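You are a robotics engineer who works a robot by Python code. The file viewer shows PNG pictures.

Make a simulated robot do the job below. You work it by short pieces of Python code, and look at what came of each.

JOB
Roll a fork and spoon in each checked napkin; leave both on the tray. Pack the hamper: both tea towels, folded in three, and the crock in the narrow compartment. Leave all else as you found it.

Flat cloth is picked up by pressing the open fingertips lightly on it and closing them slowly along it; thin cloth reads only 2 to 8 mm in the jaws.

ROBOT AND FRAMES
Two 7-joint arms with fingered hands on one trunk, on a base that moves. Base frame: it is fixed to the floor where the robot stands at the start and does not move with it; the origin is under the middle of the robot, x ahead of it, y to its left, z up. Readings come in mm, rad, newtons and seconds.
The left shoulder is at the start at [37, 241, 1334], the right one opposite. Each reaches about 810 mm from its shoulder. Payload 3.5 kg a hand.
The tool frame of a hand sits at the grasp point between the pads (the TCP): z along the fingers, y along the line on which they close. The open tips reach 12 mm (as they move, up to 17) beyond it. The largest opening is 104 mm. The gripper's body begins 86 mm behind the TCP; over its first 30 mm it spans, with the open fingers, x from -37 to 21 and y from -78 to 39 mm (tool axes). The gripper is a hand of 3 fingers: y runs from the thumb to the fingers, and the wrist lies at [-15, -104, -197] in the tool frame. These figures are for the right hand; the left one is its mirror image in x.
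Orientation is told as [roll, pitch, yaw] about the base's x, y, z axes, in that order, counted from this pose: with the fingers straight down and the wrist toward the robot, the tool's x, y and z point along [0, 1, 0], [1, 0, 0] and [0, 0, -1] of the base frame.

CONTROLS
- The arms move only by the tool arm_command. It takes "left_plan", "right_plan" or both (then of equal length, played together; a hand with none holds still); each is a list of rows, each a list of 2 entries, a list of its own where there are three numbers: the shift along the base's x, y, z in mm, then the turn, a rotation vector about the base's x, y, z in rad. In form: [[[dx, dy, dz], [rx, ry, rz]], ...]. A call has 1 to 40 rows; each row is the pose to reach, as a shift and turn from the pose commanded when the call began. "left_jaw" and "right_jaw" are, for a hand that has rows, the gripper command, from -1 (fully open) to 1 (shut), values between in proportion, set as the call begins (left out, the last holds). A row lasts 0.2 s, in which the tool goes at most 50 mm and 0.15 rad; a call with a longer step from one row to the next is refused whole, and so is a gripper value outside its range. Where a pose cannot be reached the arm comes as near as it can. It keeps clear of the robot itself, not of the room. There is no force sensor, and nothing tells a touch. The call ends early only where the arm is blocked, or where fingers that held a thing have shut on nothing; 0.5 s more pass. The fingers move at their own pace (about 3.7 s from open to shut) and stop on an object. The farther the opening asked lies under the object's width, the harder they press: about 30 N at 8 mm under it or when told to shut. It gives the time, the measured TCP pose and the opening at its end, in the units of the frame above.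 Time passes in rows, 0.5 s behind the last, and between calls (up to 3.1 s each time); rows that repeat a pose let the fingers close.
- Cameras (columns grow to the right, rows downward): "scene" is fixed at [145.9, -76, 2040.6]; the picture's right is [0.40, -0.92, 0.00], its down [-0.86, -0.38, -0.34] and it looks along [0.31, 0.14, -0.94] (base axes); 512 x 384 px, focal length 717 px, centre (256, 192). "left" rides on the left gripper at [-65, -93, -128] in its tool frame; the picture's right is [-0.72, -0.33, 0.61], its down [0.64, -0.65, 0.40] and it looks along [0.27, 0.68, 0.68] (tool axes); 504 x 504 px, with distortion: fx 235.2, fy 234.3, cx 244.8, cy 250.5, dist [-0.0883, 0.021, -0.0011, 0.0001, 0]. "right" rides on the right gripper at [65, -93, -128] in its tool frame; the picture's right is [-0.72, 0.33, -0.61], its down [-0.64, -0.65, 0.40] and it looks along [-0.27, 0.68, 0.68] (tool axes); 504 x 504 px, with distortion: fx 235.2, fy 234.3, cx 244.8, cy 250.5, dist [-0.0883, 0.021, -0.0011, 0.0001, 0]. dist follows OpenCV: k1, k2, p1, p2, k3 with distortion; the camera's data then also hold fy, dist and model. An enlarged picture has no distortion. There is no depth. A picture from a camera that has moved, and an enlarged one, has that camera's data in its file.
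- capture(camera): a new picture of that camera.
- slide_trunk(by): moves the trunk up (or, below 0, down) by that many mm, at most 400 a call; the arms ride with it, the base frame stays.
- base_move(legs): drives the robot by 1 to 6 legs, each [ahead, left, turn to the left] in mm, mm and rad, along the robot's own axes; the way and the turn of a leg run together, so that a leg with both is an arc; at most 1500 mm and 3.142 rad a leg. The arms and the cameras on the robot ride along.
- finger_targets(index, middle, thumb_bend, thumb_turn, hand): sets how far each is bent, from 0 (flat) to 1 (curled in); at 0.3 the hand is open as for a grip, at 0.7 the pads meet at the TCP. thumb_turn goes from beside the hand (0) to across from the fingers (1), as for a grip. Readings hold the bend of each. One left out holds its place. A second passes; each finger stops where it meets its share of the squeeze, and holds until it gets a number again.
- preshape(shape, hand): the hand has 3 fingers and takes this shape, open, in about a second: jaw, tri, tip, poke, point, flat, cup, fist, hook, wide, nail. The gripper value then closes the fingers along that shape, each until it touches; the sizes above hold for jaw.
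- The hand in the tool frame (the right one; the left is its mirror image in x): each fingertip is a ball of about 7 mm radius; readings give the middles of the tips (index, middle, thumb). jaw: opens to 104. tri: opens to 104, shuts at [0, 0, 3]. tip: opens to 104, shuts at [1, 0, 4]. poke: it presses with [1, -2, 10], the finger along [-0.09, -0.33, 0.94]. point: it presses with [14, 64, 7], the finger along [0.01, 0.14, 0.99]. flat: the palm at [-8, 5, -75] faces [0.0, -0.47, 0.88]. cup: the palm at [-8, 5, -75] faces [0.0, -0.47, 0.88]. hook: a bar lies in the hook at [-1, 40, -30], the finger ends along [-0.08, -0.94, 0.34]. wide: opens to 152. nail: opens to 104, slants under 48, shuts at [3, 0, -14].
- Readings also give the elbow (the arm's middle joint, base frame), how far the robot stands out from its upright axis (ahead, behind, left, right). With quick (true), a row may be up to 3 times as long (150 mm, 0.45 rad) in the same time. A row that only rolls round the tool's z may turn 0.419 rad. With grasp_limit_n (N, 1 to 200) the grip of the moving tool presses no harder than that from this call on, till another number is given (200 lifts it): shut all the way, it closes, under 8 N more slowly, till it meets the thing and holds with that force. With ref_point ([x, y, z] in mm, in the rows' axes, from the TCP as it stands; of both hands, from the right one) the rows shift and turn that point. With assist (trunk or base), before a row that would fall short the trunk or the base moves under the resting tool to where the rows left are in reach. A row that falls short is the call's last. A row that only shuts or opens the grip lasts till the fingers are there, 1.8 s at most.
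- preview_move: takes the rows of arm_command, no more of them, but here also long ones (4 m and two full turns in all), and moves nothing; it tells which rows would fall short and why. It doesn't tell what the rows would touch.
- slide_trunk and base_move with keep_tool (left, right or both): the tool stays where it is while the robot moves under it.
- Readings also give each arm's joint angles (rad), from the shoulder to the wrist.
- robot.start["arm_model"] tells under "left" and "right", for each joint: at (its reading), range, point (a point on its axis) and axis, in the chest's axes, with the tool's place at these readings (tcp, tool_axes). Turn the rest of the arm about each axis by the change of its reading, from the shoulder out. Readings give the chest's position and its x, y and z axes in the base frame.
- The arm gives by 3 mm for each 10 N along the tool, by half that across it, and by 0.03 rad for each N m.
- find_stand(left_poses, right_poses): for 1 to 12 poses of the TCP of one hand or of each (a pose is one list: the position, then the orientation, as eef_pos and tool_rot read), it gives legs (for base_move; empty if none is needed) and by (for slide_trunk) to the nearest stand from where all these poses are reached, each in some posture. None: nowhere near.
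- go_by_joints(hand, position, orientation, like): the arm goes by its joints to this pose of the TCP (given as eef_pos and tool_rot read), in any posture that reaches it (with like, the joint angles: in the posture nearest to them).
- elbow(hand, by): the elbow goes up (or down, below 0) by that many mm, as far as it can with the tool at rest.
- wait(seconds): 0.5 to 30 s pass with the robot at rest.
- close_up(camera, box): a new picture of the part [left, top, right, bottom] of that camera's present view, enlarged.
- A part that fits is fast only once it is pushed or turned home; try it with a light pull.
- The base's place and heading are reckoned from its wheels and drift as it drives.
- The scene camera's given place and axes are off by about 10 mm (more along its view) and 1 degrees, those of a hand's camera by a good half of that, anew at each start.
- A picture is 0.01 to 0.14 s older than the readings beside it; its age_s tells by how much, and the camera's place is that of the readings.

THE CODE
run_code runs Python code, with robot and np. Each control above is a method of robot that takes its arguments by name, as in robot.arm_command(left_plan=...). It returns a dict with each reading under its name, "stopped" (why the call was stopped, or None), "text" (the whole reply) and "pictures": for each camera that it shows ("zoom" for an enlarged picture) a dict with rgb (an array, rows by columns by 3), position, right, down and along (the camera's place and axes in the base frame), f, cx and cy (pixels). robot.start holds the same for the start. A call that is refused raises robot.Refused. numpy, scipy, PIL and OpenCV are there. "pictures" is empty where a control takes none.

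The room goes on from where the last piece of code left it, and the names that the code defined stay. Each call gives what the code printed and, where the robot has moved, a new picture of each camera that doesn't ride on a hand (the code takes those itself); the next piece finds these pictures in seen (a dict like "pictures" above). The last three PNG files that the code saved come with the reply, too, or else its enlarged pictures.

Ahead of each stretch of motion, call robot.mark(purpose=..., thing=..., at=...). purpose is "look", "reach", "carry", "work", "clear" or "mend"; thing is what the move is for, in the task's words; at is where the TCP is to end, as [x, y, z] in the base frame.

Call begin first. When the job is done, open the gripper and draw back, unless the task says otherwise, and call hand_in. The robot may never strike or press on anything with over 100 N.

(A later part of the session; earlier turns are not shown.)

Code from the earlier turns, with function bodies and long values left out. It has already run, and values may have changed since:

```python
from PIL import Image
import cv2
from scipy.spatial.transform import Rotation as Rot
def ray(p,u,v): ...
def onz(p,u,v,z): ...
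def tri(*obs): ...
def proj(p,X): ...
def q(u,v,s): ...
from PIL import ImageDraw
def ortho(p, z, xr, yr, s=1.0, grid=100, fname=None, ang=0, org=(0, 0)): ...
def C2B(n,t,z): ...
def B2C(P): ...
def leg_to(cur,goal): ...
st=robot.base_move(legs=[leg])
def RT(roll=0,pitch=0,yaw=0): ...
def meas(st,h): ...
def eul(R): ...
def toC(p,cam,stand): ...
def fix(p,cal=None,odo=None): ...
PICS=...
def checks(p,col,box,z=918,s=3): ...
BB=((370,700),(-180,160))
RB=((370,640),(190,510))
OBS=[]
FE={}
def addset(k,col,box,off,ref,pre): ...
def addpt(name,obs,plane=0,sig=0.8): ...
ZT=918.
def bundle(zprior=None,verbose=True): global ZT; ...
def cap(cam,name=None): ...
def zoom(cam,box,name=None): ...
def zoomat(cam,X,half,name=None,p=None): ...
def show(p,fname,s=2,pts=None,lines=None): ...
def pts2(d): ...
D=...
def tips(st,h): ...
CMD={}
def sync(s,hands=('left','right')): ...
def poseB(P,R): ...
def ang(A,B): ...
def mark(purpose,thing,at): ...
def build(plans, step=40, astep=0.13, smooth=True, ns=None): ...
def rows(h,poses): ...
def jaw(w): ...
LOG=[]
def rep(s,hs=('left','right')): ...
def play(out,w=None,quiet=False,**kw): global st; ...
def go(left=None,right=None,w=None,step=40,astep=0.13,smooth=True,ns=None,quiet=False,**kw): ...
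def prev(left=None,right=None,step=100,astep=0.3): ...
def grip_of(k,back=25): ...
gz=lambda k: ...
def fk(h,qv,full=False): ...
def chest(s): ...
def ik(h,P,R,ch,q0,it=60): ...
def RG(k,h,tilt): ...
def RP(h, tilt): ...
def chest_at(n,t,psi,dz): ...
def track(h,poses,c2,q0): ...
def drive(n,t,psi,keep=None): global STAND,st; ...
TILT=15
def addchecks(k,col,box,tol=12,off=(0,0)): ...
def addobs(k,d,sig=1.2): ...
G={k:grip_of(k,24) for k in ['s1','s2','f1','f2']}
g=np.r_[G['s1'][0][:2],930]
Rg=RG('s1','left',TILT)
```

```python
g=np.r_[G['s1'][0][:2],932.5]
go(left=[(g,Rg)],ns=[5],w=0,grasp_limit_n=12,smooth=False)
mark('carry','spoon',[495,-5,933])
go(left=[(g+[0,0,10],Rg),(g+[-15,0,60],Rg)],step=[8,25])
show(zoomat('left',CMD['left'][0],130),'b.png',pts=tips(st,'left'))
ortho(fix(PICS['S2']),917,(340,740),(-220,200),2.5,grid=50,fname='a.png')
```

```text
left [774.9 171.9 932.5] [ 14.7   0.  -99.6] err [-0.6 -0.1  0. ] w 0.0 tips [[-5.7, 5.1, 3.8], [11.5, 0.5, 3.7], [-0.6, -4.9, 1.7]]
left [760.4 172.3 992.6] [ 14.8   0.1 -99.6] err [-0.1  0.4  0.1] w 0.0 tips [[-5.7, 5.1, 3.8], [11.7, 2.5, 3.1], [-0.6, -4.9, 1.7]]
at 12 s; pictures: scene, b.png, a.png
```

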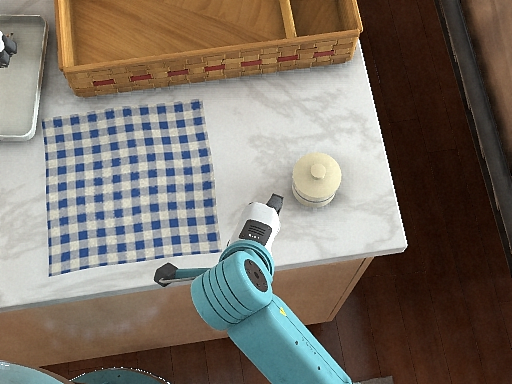

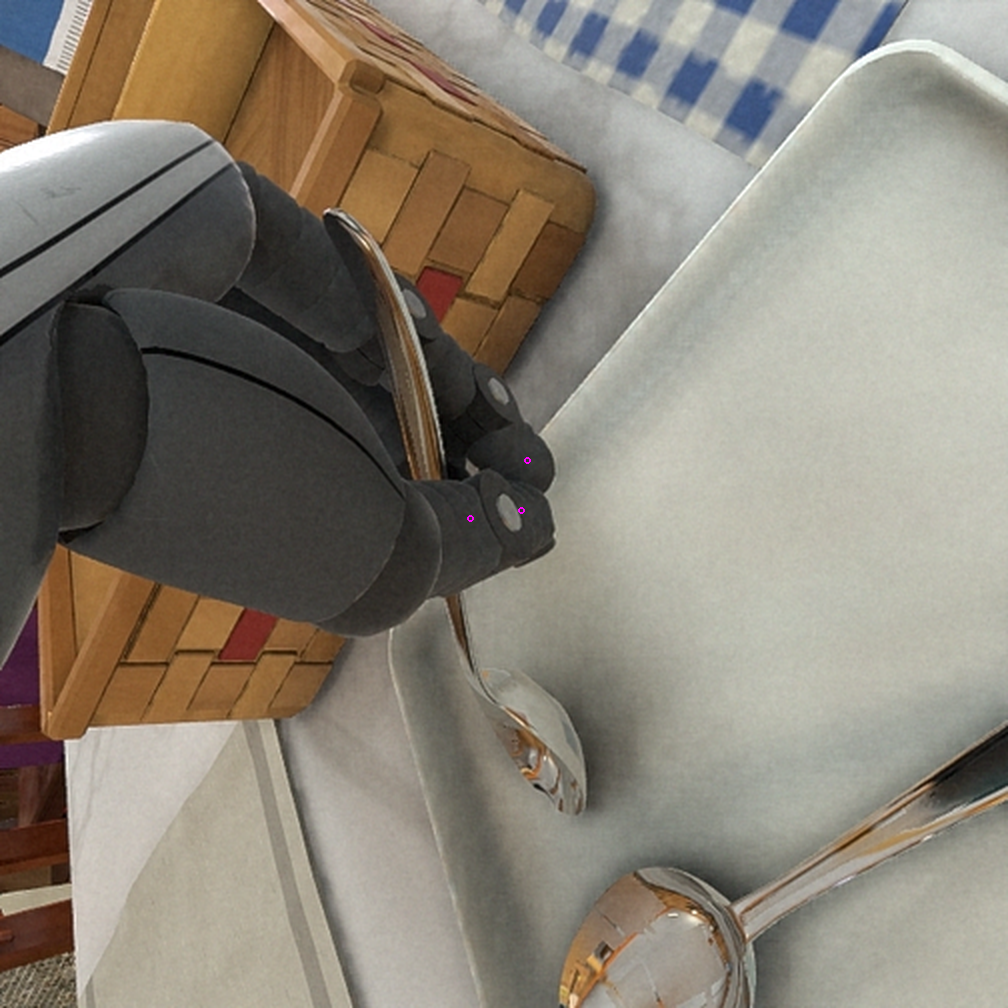

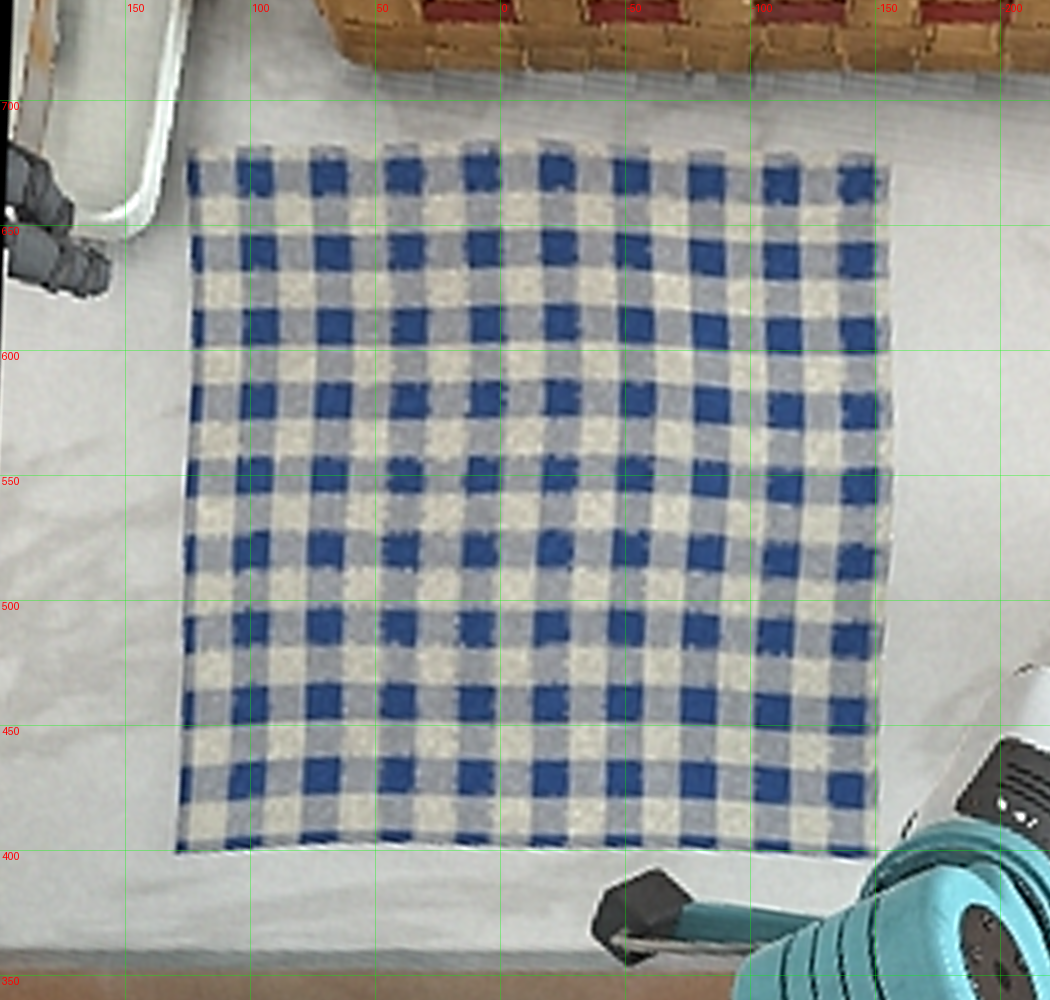

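```python
zl=zoomat('left',CMD['left'][0],130);zs=zoom('scene',[0,10,100,85]);show(zs,'a.png',pts=tips(st,'left'))
pr=cap('right');print(proj(pr,CMD['left'][0]));show(pr,'b.png')
P,R=meas(st,'left')
for u,v in [(333,212),(478,680),(575,812)]:
    o,d=ray(zl,*q(u,v,2));o2=R.T@(o-P);d2=R.T@d
    for y in (-10,0,10):
        X=o2+d2*(y-o2[1])/d2[1];print(y,X,P+R@X)
```

```text
[[-469.838 -463.524]]
-10 [-32.782 -10.    -79.401] [ 710.853  190.706 1061.029]
0 [-29.121   0.    -73.314] [ 714.212  180.008 1056.057]
10 [-25.461  10.    -67.227] [ 717.57   169.31  1051.086]
-10 [ 45.499 -10.     37.798] [815.004 173.321 967.682]
0 [58.292 -0.    57.558] [830.514 160.595 951.82 ]
10 [71.085 10.    77.318] [846.024 147.869 935.959]
-10 [105.231 -10.    161.381] [903.082 158.671 863.43 ]
0 [124.992   0.    195.559] [928.867 144.236 835.406]
10 [144.754  10.    229.736] [954.652 129.8   807.382]
at 12 s; pictures: a.png, b.png
```

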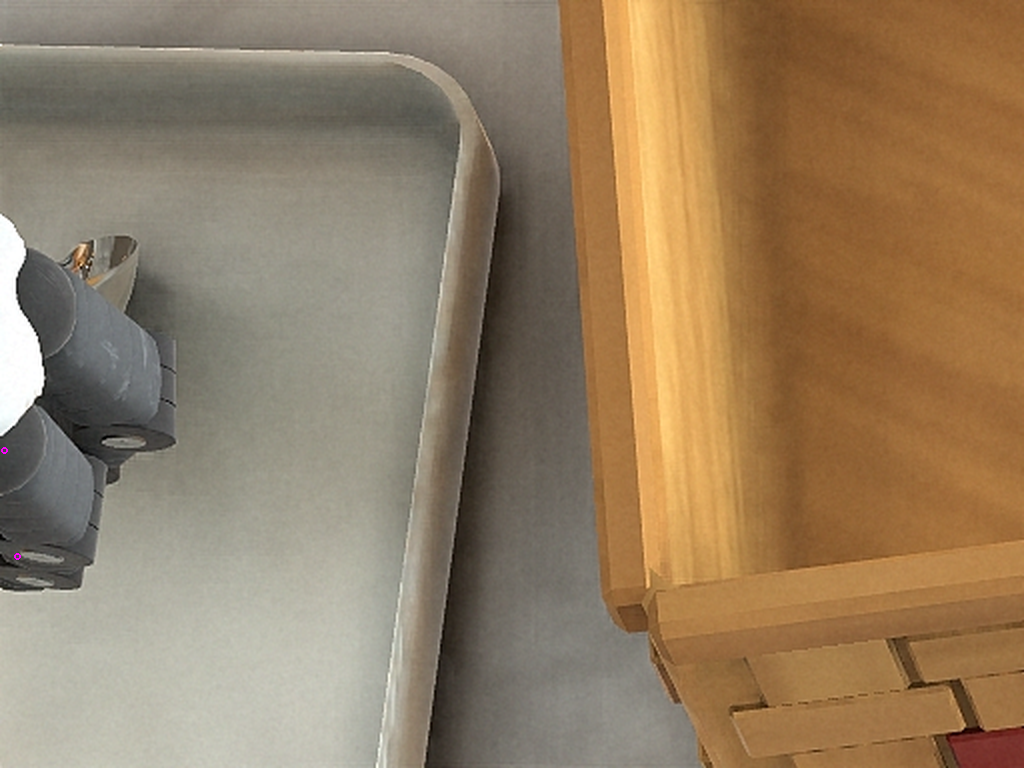

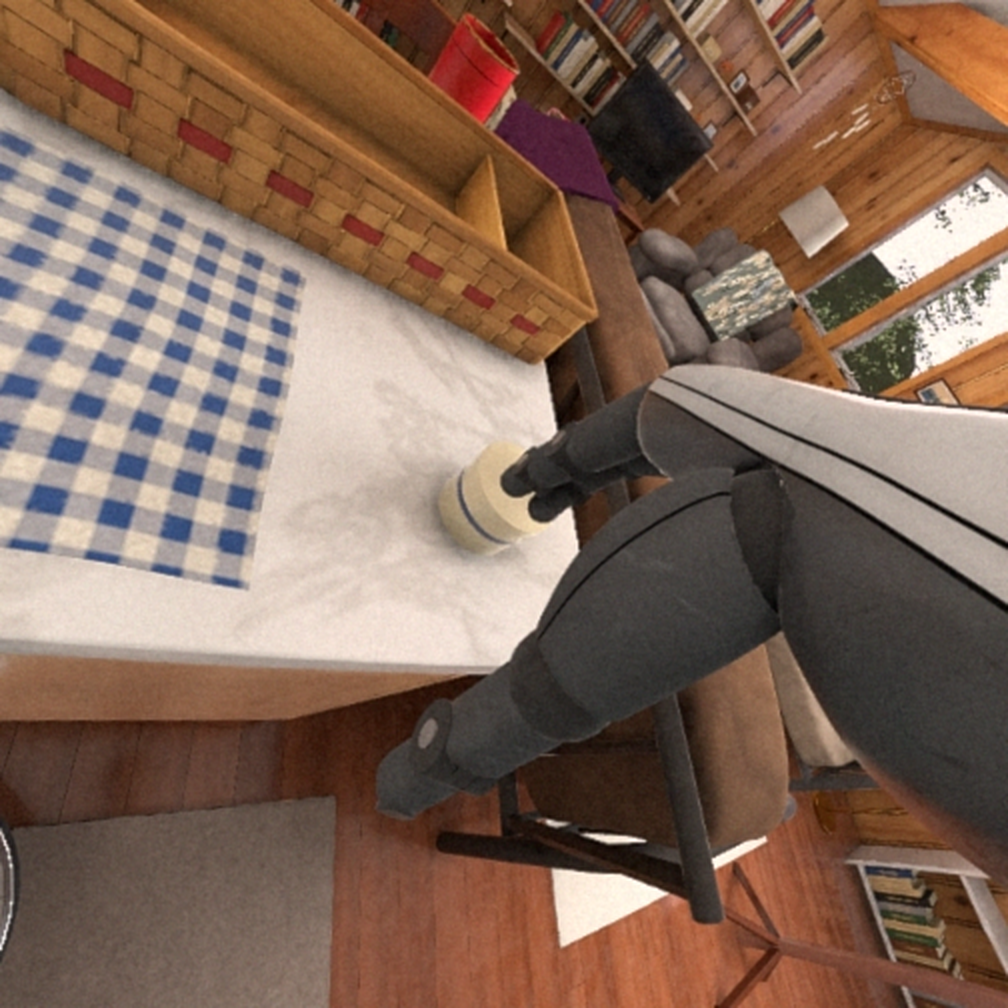

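```python
T,e=tri((zl,*q(573,812,2)),(zs,*q(115,238,2)));print('tip',T,e,R.T@(T-P))
def at_dist(o,d,C,L):
    b=(o-C)@d;c=(o-C)@(o-C)-L*L;D_=b*b-c
    return [o+d*(-b+s*np.sqrt(max(D_,0))) for s in (-1,1)]
for (u,v),L in [((333,212),189),((478,680),63)]:
    for X in at_dist(*ray(zl,*q(u,v,2)),T,L): print(X,R.T@(X-P))
print(st['left_bend'])
```

```text
tip [874.756 174.832 895.866] [0.6, 0.6] [ 83.895 -21.288 122.228]
[ 745.268   81.095 1010.092] [  4.721  92.459 -17.036]
[ 745.268   81.095 1010.092] [  4.721  92.459 -17.036]
[838.955 153.669 943.188] [65.254  5.442 68.311]
[888.112 113.334 892.916] [105.799  37.136 130.938]
[0.71, 0.71, 0.71, 1.0]
at 12 s; pictures: none, as the robot has not moved
```

```python
mark('mend','spoon',g)
Rg8=RG('s1','left',9)
go(left=[(g+[-4,0,22],Rg),(g+[0,0,4],Rg8)],step=[15,7])
go(left=[(g+[0,0,4],Rg8)],ns=[3],w=32,smooth=False)
zl=zoomat('left',CMD['left'][0],130,'L5z');show(zl,'b.png',pts=tips(st,'left'));zs=zoom('scene',[0,10,170,137],'S5z');show(zs,'a.png',pts=tips(st,'left'))
```

```text
left [775.5 171.3 936.9] [  9.2  -0.3 -99.7] err [-0.1 -0.7  0.4] w 0.0 tips [[-5.7, 5.1, 3.8], [11.2, 1.0, 2.7], [-0.6, -4.9, 1.7]]
left [775.5 171.9 936.9] [  9.3  -0.2 -99.7] err [-0.  -0.1  0.4] w 28.9 tips [[-5.5, 23.1, 4.5], [10.8, 23.1, 4.2], [0.6, -23.0, 3.2]]
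at 15 s; pictures: scene, b.png, a.png
```

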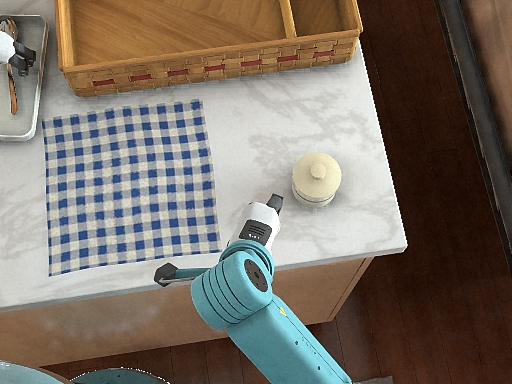

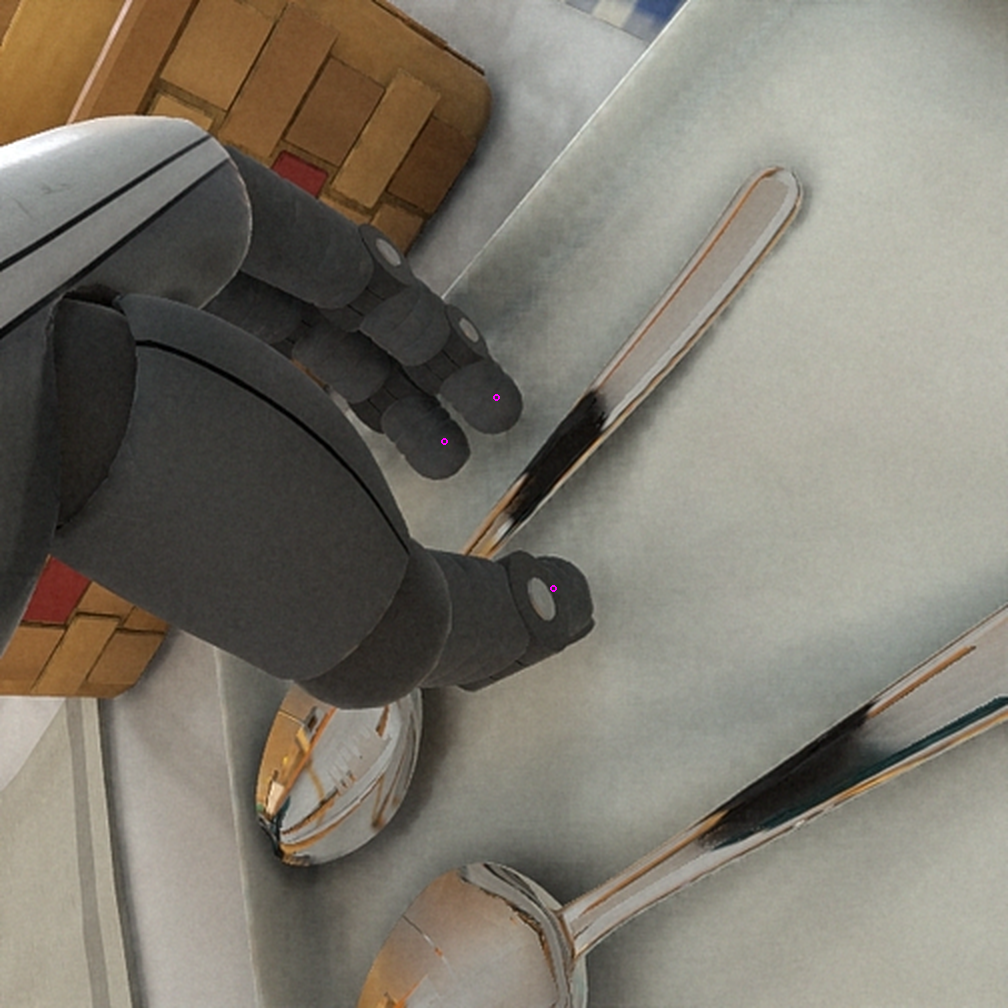

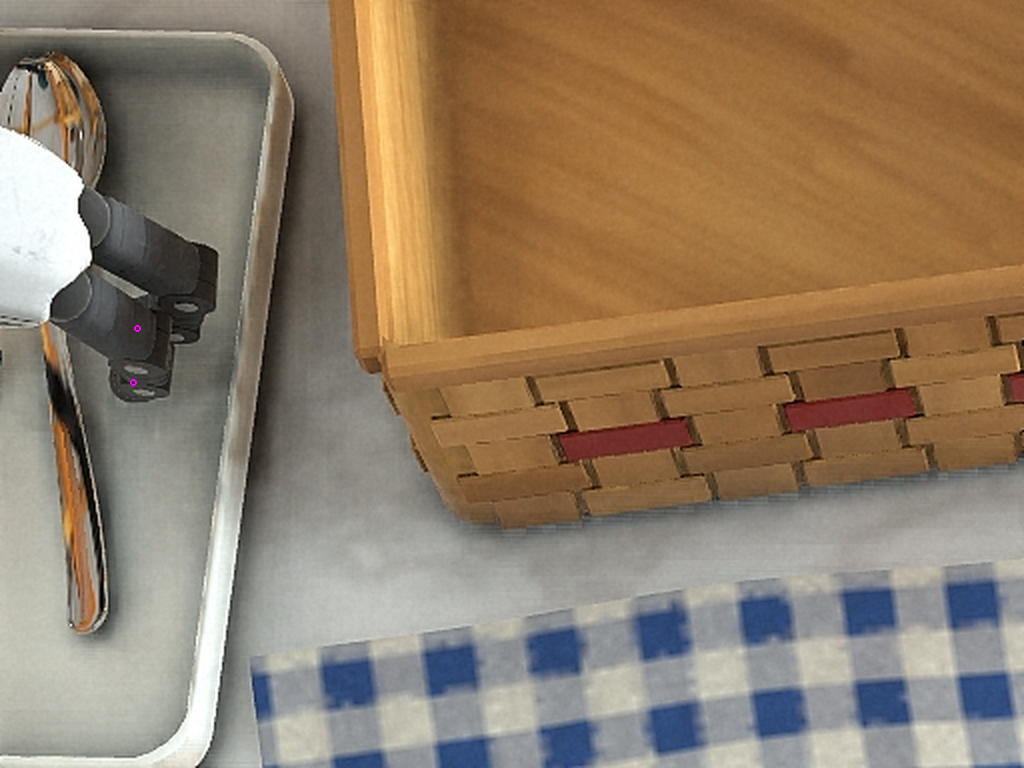

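```python
addobs('L5z',{'s2neck':(566,930)},2.5)
bundle(zprior=916.0)
zl=fix(PICS['L5z']);zs=fix(PICS['S5z'])
E,e1=tri((zl,*q(783,170,2)),(zs,*q(90,631,2)));T,e2=tri((zl,*q(272,845,2)),(zs,*q(38,58,2)));print(E,e1,T,e2)
for k in D: print(k,FE[k][0])
def profile(p,A,B,fname,side=0,s=6,L=(-10,200),Z=(910,950)):
    d=(B-A)*[1,1,0];d/=np.linalg.norm(d);nn=np.array([-d[1],d[0],0])
    a,z=np.meshgrid(np.arange(L[0],L[1],1/s),np.arange(Z[1],Z[0],-1/s))
    X=(A*[1,1,0]+nn*side)[None,None]+a[...,None]*d+z[...,None]*np.array([0,0,1])
    uv=proj(p,X.reshape(-1,3)).astype(np.float32).reshape(*a.shape,2)
    I=Image.fromarray(cv2.remap(np.ascontiguousarray(p['rgb']),uv[...,0],uv[...,1],cv2.INTER_CUBIC));dr=ImageDraw.Draw(I,'RGBA')
    for zz in range(Z[0],Z[1],5): dr.line([(0,(Z[1]-zz)*s),(I.width,(Z[1]-zz)*s)],fill=(0,255,0,110));dr.text((0,(Z[1]-zz)*s),str(zz),fill=(255,0,0,255))
    for aa in range(0,L[1],20): dr.line([((aa-L[0])*s,0),((aa-L[0])*s,I.height)],fill=(0,255,0,110));dr.text(((aa-L[0])*s,0),str(aa),fill=(255,0,0,255))
    return I
def stack(ims,fname,axis=0):
    Image.fromarray(np.concatenate([np.array(i) for i in ims],axis)).save(fname)
stack([profile(zl,E,T,None),profile(fix(PICS['L3']),FE['s2end'][0],FE['s2neck'][0],None),profile(fix(PICS['R1z']),FE['s2end'][0],FE['s2neck'][0],None),profile(fix(PICS['R1z']),FE['f1end'][0],FE['f1neck'][0],None),profile(fix(PICS['L3z']),FE['s1end'][0],FE['s1neck'][0],None)],'a.png')
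```

```text
rms
0.5010757649358222
n
442
z
915.9801864535735
+-
0.2989504108936695
{'left': array([-2.033,  0.162, -5.202, -0.004,  0.004,  0.007]), 'right': array([0.555, 0.943, 7.797, 0.004, 0.008, 0.002]), 'scene': array([ -0.514, -13.022,  -6.886,   0.   ,   0.01 ,  -0.009])}
{0: array([ 0.304,  1.873, -0.   ]), 1: array([2.646, 0.308, 0.003]), 2: array([0., 0., 0.])}
[0.837 0.874 1.819 0.002 0.002 0.002 1.496 1.157 1.662 0.003 0.003 0.003]
[693.804 168.713 922.972] [0.3, 0.3] [883.519 173.827 931.793] [1.2, 1.2]
s1end [675.086 188.824 922.111]
s1neck [798.812 167.97  934.516]
s1tip [860.676 155.424 932.909]
s2neck [809.667 237.747 936.157]
s2tip [877.98  225.271 929.823]
s2end [688.074 258.504 921.269]
f1neck [813.081 313.469 931.272]
f1ta [890.736 309.498 939.218]
f1tb [888.076 290.187 938.396]
f1end [695.39  332.461 924.603]
f2neck [826.41  378.385 930.077]
f2ta [900.096 373.586 939.747]
f2tb [897.662 354.203 939.061]
f2end [706.112 395.988 924.743]
matc [994.083 384.122 926.074]
redc [654.703 210.736 949.183]
bluec [680.605 125.119 916.859]
at 15 s; pictures: a.png
```

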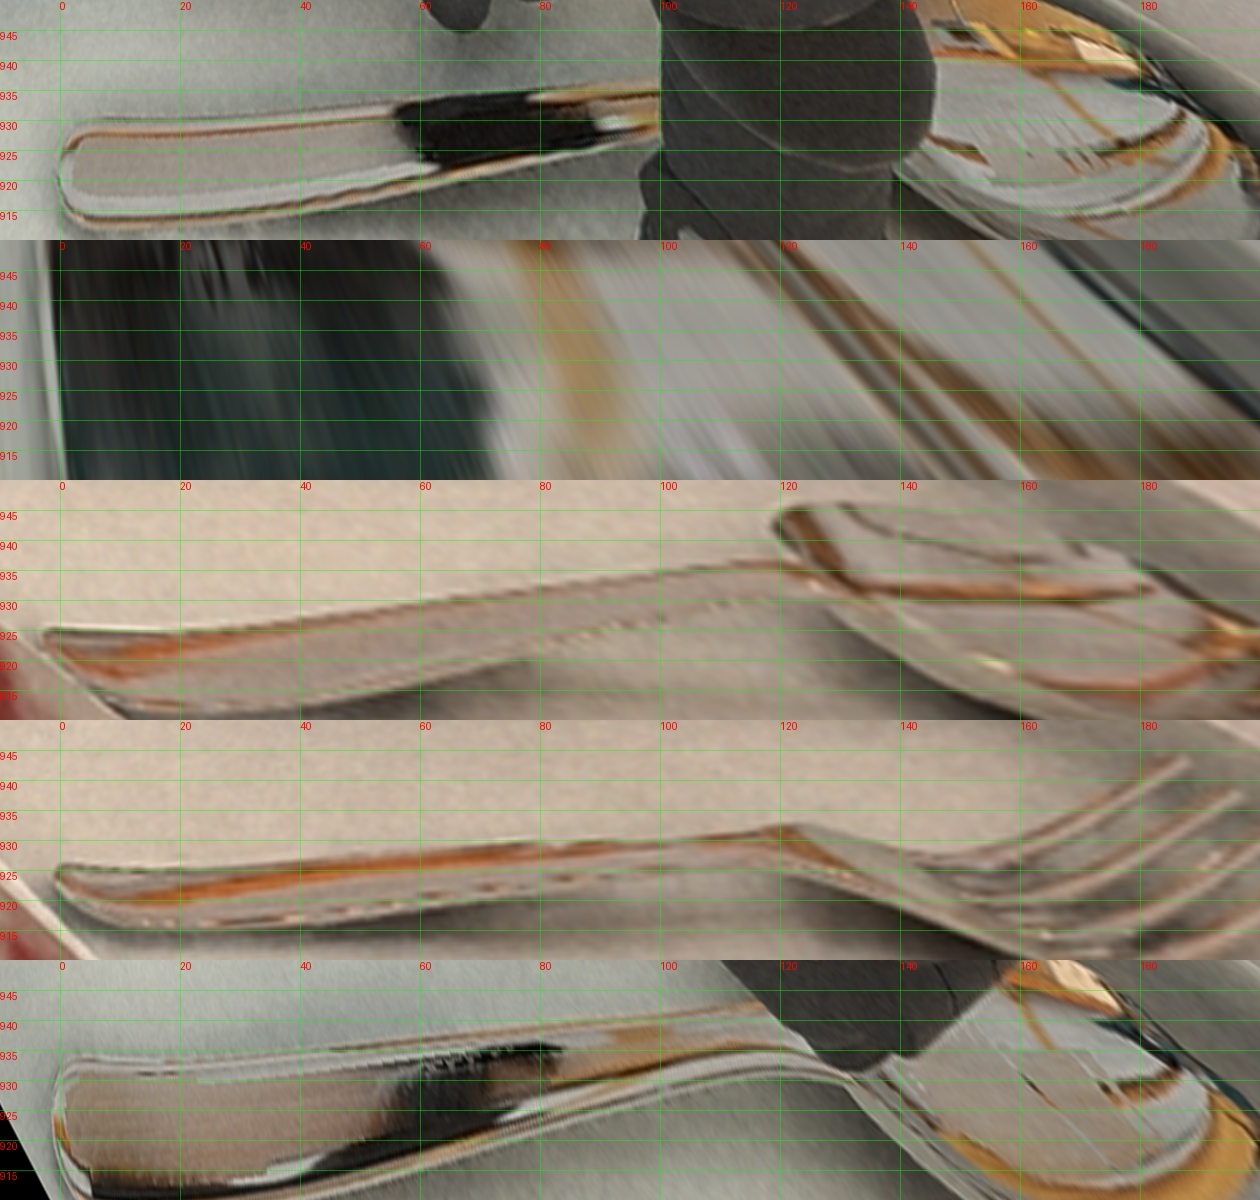

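```python
def RGy(y,tilt,h='left'): return Rot.from_euler('z',y,degrees=True).as_matrix()@Rot.from_euler('y',-tilt,degrees=True).as_matrix()@RT(0,0,90 if h=='right' else -90)
d=(T-E)*[1,1,0];d/=np.linalg.norm(d);y=np.degrees(np.arctan2(d[1],d[0]))
g=E*[1,1,0]+d*95+[0,0,935.3];Rg=RGy(y,8)
mark('reach','spoon',g)
go(left=[(g,Rg)],step=8,w=18)
go(left=[(g,Rg)],ns=[5],w=0,grasp_limit_n=7,smooth=False)
show(zoomat('left',CMD['left'][0],100),'b.png',pts=tips(st,'left'))
```

```text
left [788.9 170.8 935.8] [  7.9   0.  -88.3] err [ 0.1 -0.5  0.5] w 18.6 tips [[-6.2, 14.0, 4.7], [10.6, 15.5, 3.6], [0.3, -15.2, 1.9]]
left [789.1 171.  935.7] [  8.   -0.1 -88.3] err [ 0.3 -0.2  0.4] w 3.0 tips [[-6.6, 4.7, 3.6], [11.6, 5.9, 2.7], [-0.7, -10.8, 2.8]]
at 18 s; pictures: scene, b.png
```

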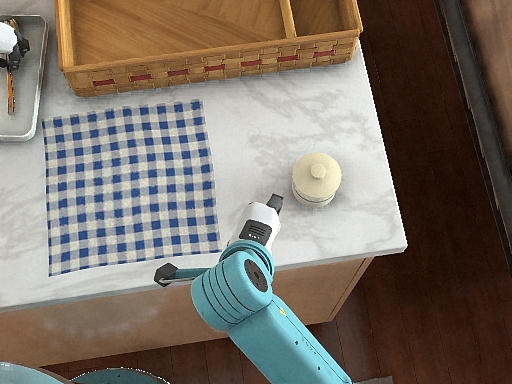

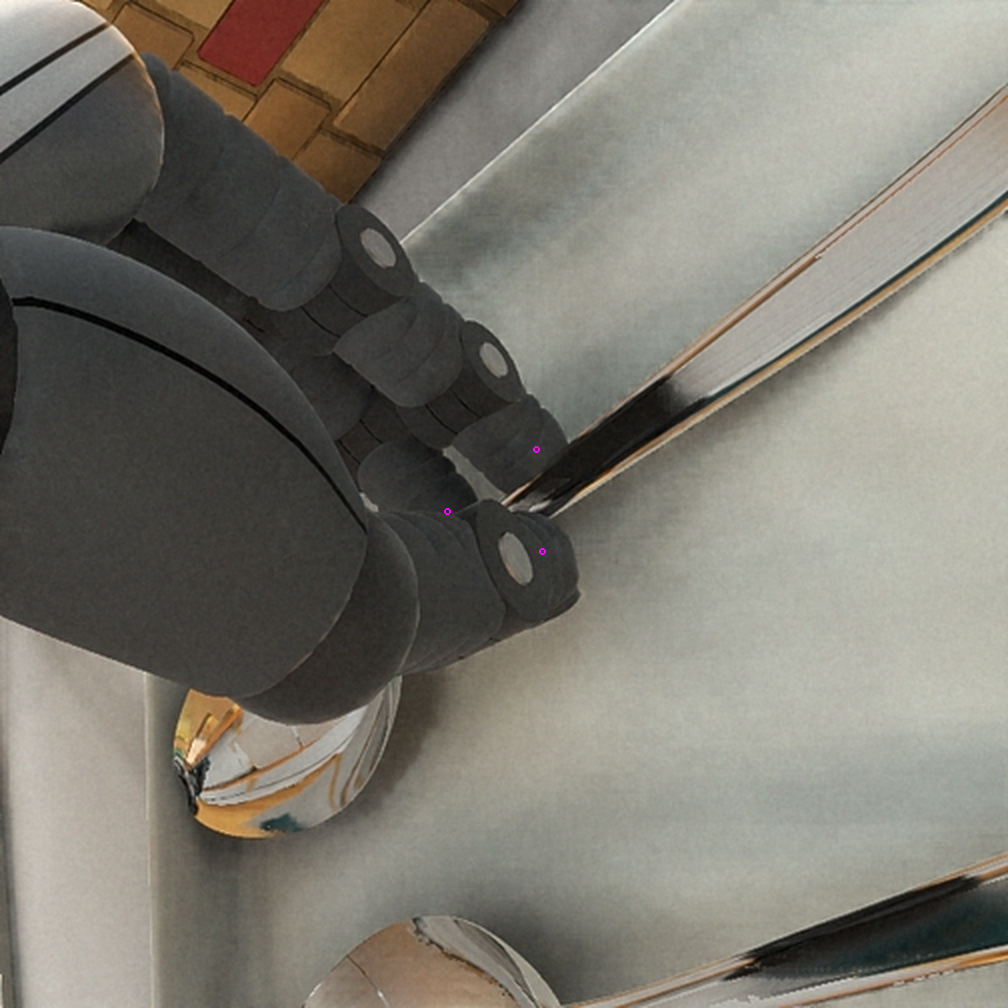

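```python
mark('carry','spoon',[497,-10,933])
go(left=[(g+[0,0,12],Rg),(g+[-15,0,50],Rg)],step=[6,20])
show(zoomat('left',CMD['left'][0],130),'b.png',pts=tips(st,'left'))
```

```text
left [773.5 171.6 985.7] [  8.    0.  -88.3] err [-0.3  0.4  0.4] w 0.0 tips [[-6.4, 3.7, 4.3], [11.2, 2.4, 4.1], [1.2, -6.0, 3.0]]
STOPPED stopped in row 5 (left hand): the held thing left the tool; the commanded pose is now the measured one
time: 19.6
left_eef_pos: [555.2, 565.2, 985.7]
left_tool_rot: [0.14, 0.0, -0.965]
left_gripper_width: 0.0
left_shape: jaw
left_bend: [0.7, 0.71, 0.7, 1.0]
left_fingertips: [[-6.4, 3.7, 4.3], [11.2, 2.4, 4.1], [1.2, -6.0, 3.0]]
left_joint angles: [0.819, 0.501, -0.264, 1.018, 1.065, -1.323, -1.147]
left_elbow: [210.0, 598.0, 1161.0]
right_eef_pos: [402.2, 31.6, 1077.1]
right_tool_rot: [0.002, 0.002, 0.052]
right_gripper_width: 103.7
right_shape: jaw
right_bend: [0.3, 0.3, 0.3, 0.97]
right_fingertips: [[6.3, 58.7, 2.8], [-10.7, 59.3, 4.0], [-0.4, -58.6, 2.3]]
right_joint angles: [0.597, 0.731, -0.648, 2.374, 0.504, -1.773, 0.946]
right_elbow: [191.0, -212.0, 1144.0]
left joints allow a turn about the tool's z of: [0.349, -2.967]
trunk travel left (down, up): [-429.0, 325.0]
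robot x, y, heading: [-10.6, 206.2, 0.058]
stands out: [620.0, 240.0, 460.0, 500.0]
chest position: [4.5, 207.2, 1334.8]
chest axes: [[0.9974, 0.0548, -0.0476], [-0.0548, 0.9985, 0.0], [0.0475, 0.0026, 0.9989]]
stopped in row 5 (left hand): the held thing left the tool; the commanded pose is now the measured one
at 20 s; pictures: scene, b.png
```

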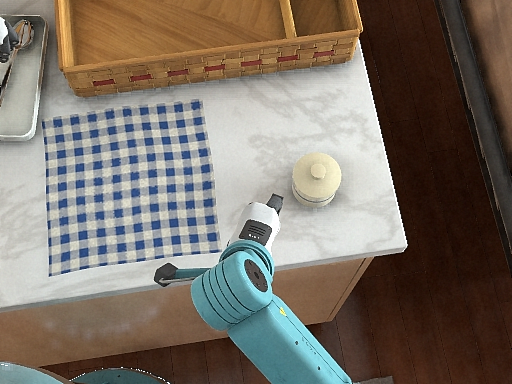

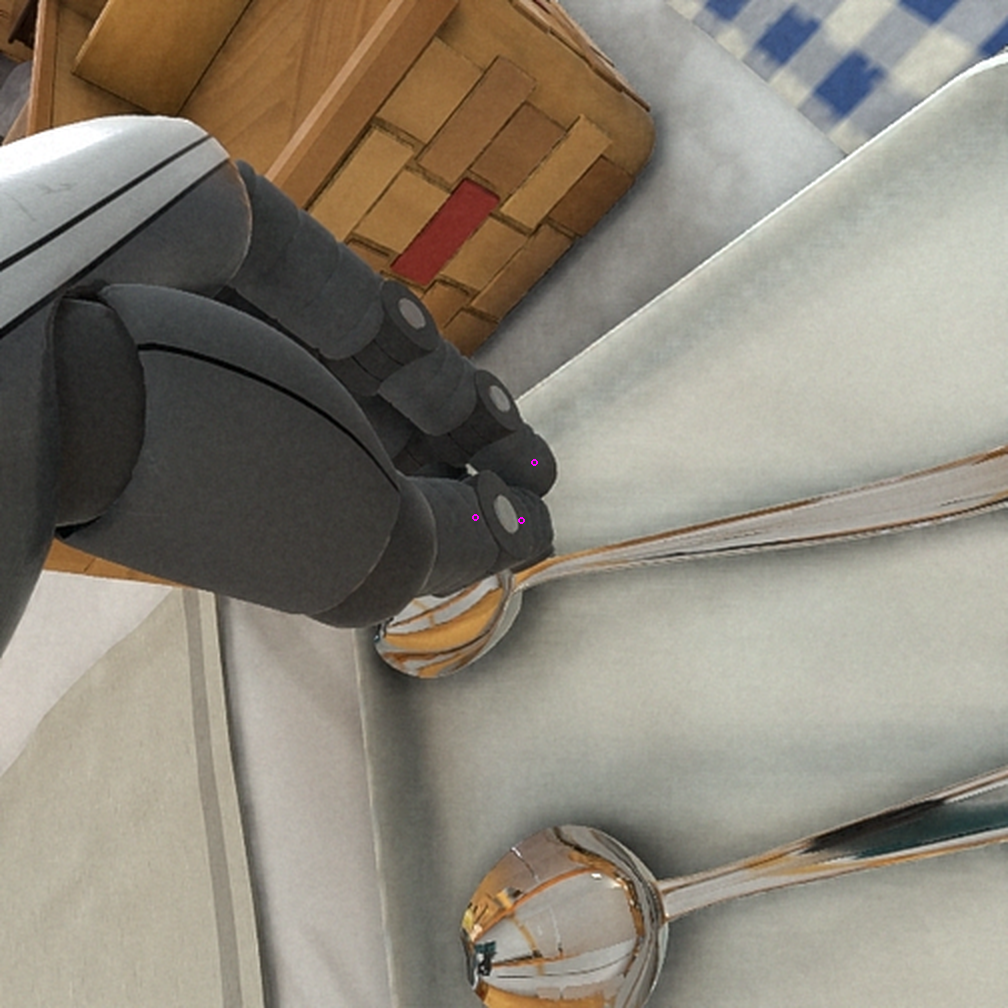

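```python
zl=cap('left');zs=zoom('scene',[0,10,170,137],'S6z');show(zs,'a.png');show(zl,'c.png')
mark('mend','spoon',CMD['left'][0])
st=robot.preshape(shape='nail',hand='left');rep(st,['left'])
show(zoomat('left',CMD['left'][0],150),'b.png',pts=tips(st,'left'))
```

```text
left [773.7 171.2 985.6] [  8.   -0.1 -88.3] err [ 0.2 -0.4 -0.1] w 95.9 tips [[-1.0, 54.8, 4.2], [8.9, -5.1, -46.7], [-0.7, -55.0, 2.7]]
at 21 s; pictures: scene, a.png, c.png, b.png
```

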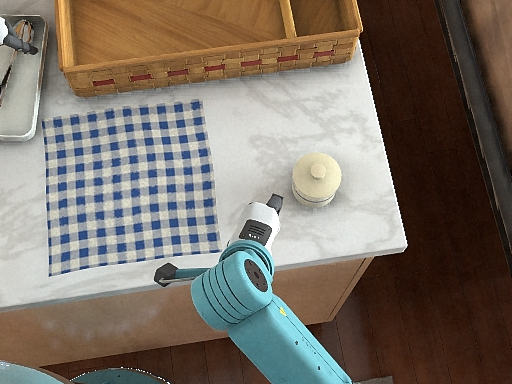

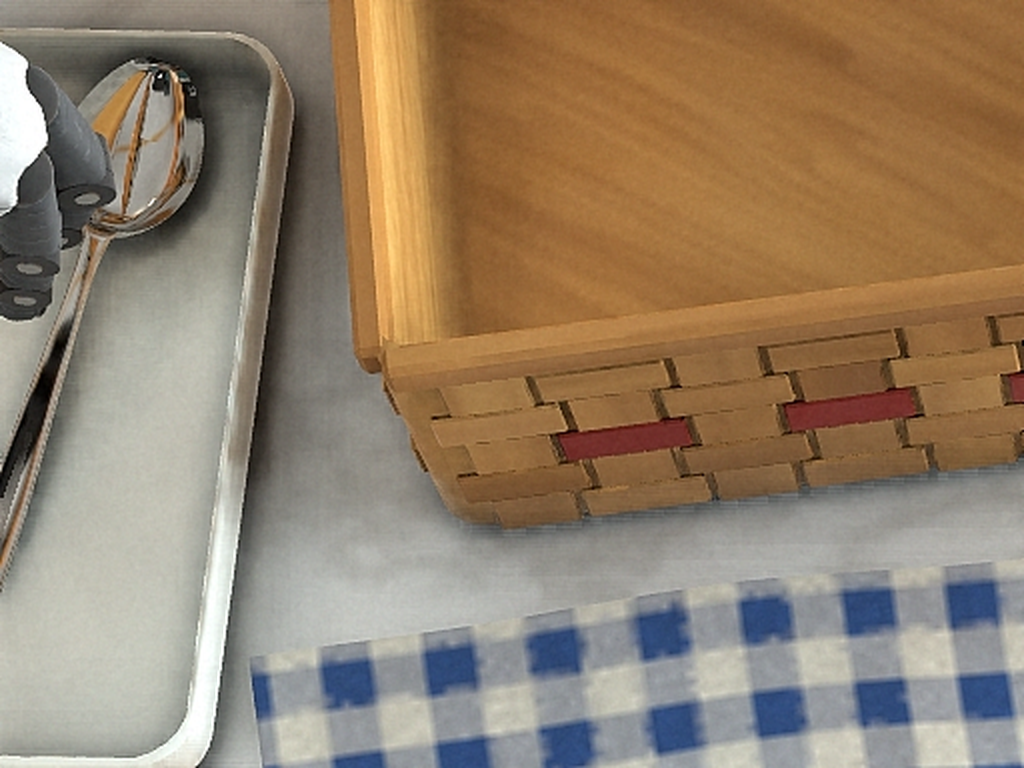

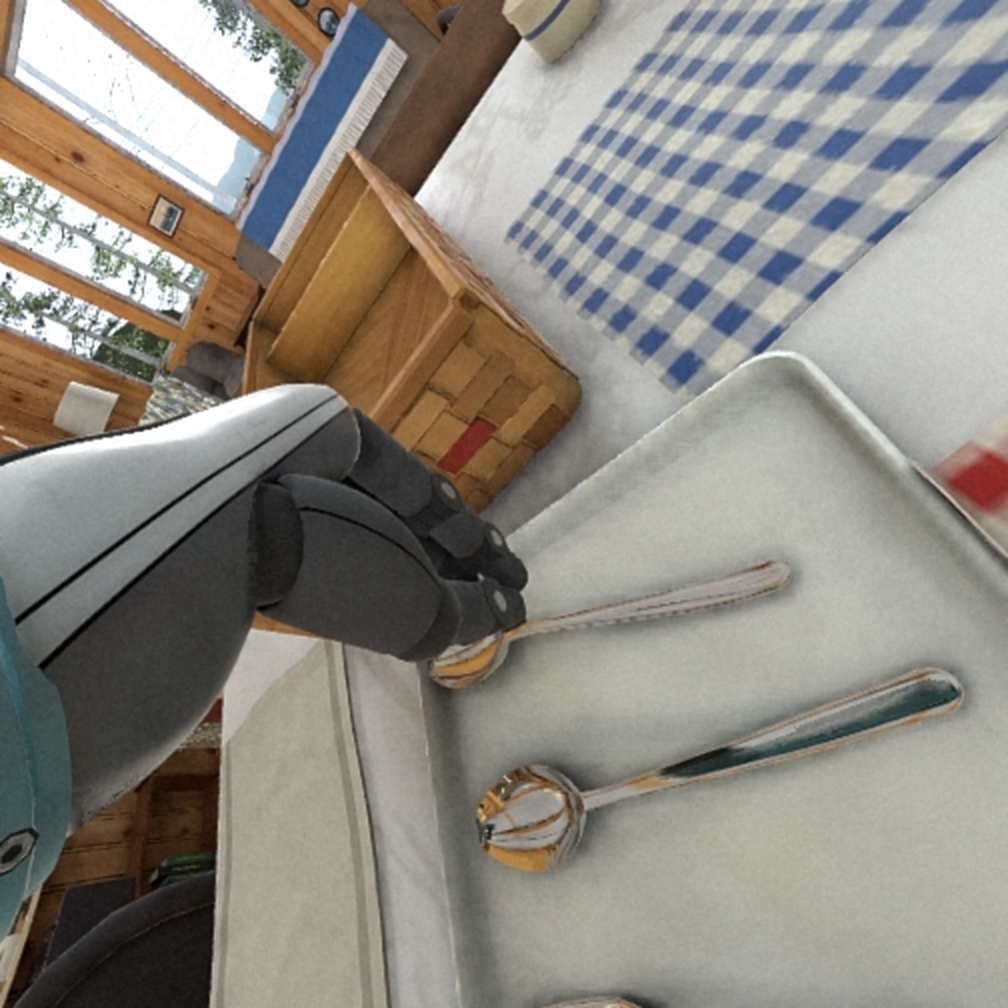

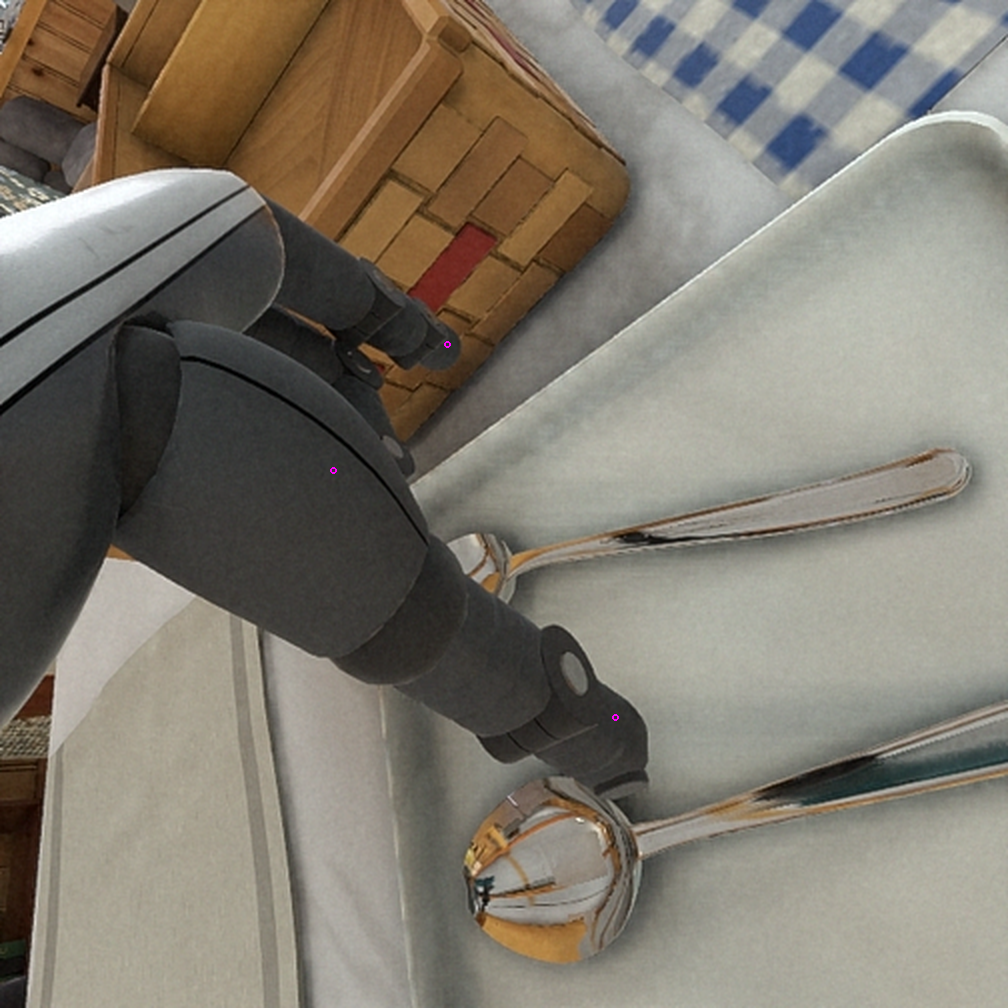

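```python
E=onz(zl,*q(787,571,2),922.3);N=onz(zs,*q(100,230,2),934.5);N2=onz(zl,*q(506,637,2),934.5);T=onz(zs,*q(162,62,2),932.5);print(E,N,N2,T,np.linalg.norm(N-E))
d=(N2-E)*[1,1,0];d/=np.linalg.norm(d);y=np.degrees(np.arctan2(d[1],d[0]));print(y)
g=E*[1,1,0]+d*108+[0,0,935];Rg=RGy(y,8)
mark('reach','spoon',g)
go(left=[(g+[0,0,18],Rg)],w=20,ns=[8])
print(st['left_bend'])
show(zoomat('left',CMD['left'][0],70,'L7z'),'b.png',pts=tips(st,'left'));show(zoom('scene',[0,20,85,84]),'a.png',pts=tips(st,'left'))
```

```text
[700.045 206.279 922.3  ] [818.295 156.805 934.5  ] [817.191 157.517 934.5  ] [874.804 136.381 932.5  ] 128.7616881929834
-22.599494858473083
left [789.4 166.9 965.3] [   8.1   -0.1 -103.9] err [-10.3   2.1  12.3] w 30.0 tips [[-1.8, 17.8, -14.7], [9.0, -3.8, -48.3], [-0.9, -23.9, -15.1]]
[0.72, 0.94, 0.47, 1.0]
at 22 s; pictures: scene, b.png, a.png
```

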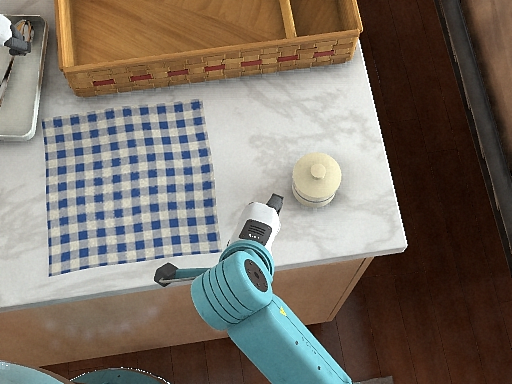

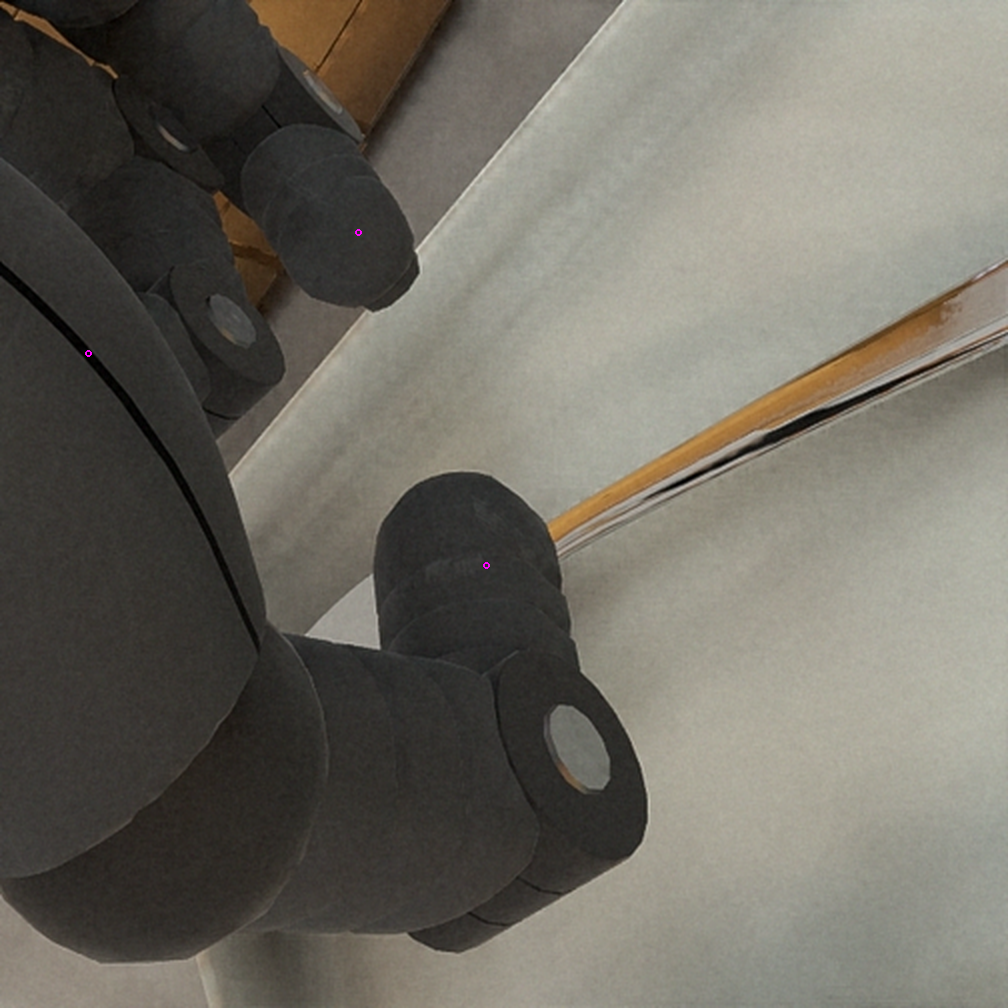

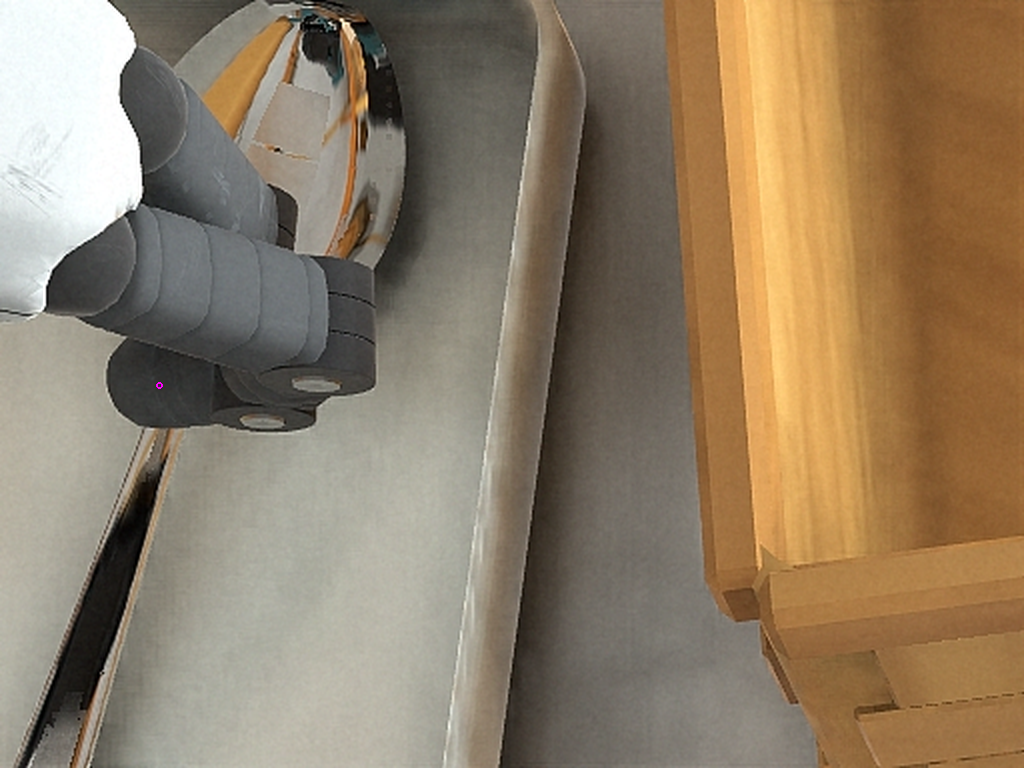

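```python
print(st['text'])
```

```text
time: 22.3
left_eef_pos: [571.2, 569.9, 965.3]
left_tool_rot: [0.141, -0.002, -1.237]
left_gripper_width: 30.0
left_shape: nail
left_bend: [0.72, 0.94, 0.47, 1.0]
left_fingertips: [[-1.8, 17.8, -14.7], [9.0, -3.8, -48.3], [-0.9, -23.9, -15.1]]
left_joint angles: [1.203, 0.372, -0.408, 0.216, 1.211, -1.302, -1.787]
left_elbow: [277.0, 562.0, 1243.0]
left hand out of reach, approached as far as the arm can: row 6 (row 6: the arm is stretched; short by 6.0 mm and 0.052 rad)
right_eef_pos: [402.4, 31.6, 1077.2]
right_tool_rot: [0.002, 0.002, 0.052]
right_gripper_width: 103.7
right_shape: jaw
right_bend: [0.3, 0.3, 0.3, 0.97]
right_fingertips: [[6.3, 58.7, 2.8], [-10.7, 59.3, 4.0], [-0.4, -58.6, 2.3]]
right_joint angles: [0.597, 0.731, -0.648, 2.374, 0.504, -1.775, 0.946]
right_elbow: [191.0, -212.0, 1144.0]
left joints allow a turn about the tool's z of: [0.0, 0.0]
trunk travel left (down, up): [-429.0, 325.0]
robot x, y, heading: [-10.6, 206.2, 0.058]
stands out: [630.0, 240.0, 490.0, 500.0]
chest position: [4.7, 207.2, 1334.7]
chest axes: [[0.9974, 0.0548, -0.0478], [-0.0549, 0.9985, 0.0], [0.0477, 0.0026, 0.9989]]
at 22 s; pictures: none, as the robot has not moved
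```

```python
sync(st,['left'])
def play(out,w=None,quiet=False,**kw):
    global st
    hs=list(out);N=len(out[hs[0]])
    for a in range(0,N,40):
        args=dict(kw)
        for h in hs:
            args[h+'_plan']=rows(h,out[h][a:a+40])
            ww=w.get(h) if isinstance(w,dict) else w
            if ww is not None and a==0: args[h+'_jaw']=jaw(ww)
        st=robot.arm_command(**args);LOG.append({k:v for k,v in st.items() if k!='pictures'})
        for h in hs: CMD[h]=out[h][a:a+40][-1]
        short=[l for l in st['text'].split('\n') if 'reach' in l or 'short' in l]
        if st['stopped'] or short:
            rep(st,hs);sync(st,hs);print('SHORT',short);return False
    if not quiet: rep(st,hs)
    return True
def check(h,poses,c2,q0=None):
    o=[]
    for P,R in poses:
        best=None
        for q_ in ([q0] if q0 is not None else [])+[[0.7,.5,-.25,1.3,1.1,-1.4,-1.2] if h=='left' else [0.7,.6,-.5,1.3,.8,-1.4,1.2],robot.start[h+'_joint angles']]:
            r=ik(h,P,R,c2,q_,100)
            if best is None or r[1]+300*r[2]<best[1]+300*best[2]-1: best=r
        o.append((round(best[1]),round(float(best[0][3]),1),round(float(best[0][5]),1),int(best[3][2])))
    return o
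ch=chest(st)
for dz in [-60,-90,-120]:
    c2=(ch[0]+[0,0,dz],ch[1])
    print(dz,check('left',[([800,165,918],RGy(-22.6,8)),([794,240,918],RGy(-9.6,8)),([800,315,915],RGy(-9.2,8)),([813,380,915],RGy(-8.3,8)),([583,0,918],RGy(90,8)),([583,355,918],RGy(90,8)),([583,355,980],RGy(90,8))],c2))
```

```text
-60 [(20, 0.1, -1.4, 1206), (0, 0.6, -1.4, 1138), (0, 0.5, -1.5, 1153), (12, 0.3, -1.5, 1177), (0, 1.5, -1.7, 1028), (0, 2.4, -1.6, 991), (0, 2.5, -1.9, 1005)]
-90 [(14, 0.1, -1.4, 1195), (0, 0.8, -1.5, 1111), (0, 0.6, -1.5, 1122), (4, 0.2, -1.5, 1176), (0, 1.5, -1.8, 1004), (0, 2.4, -1.7, 966), (5, 2.5, -2.0, 1001)]
-120 [(7, 0.1, -1.5, 1170), (0, 0.8, -1.5, 1087), (0, 0.7, -1.6, 1097), (0, 0.3, -1.6, 1149), (0, 1.6, -1.9, 983), (0, 2.5, -1.9, 944), (10, 2.5, -2.0, 1036)]
at 22 s; pictures: none, as the robot has not moved
```

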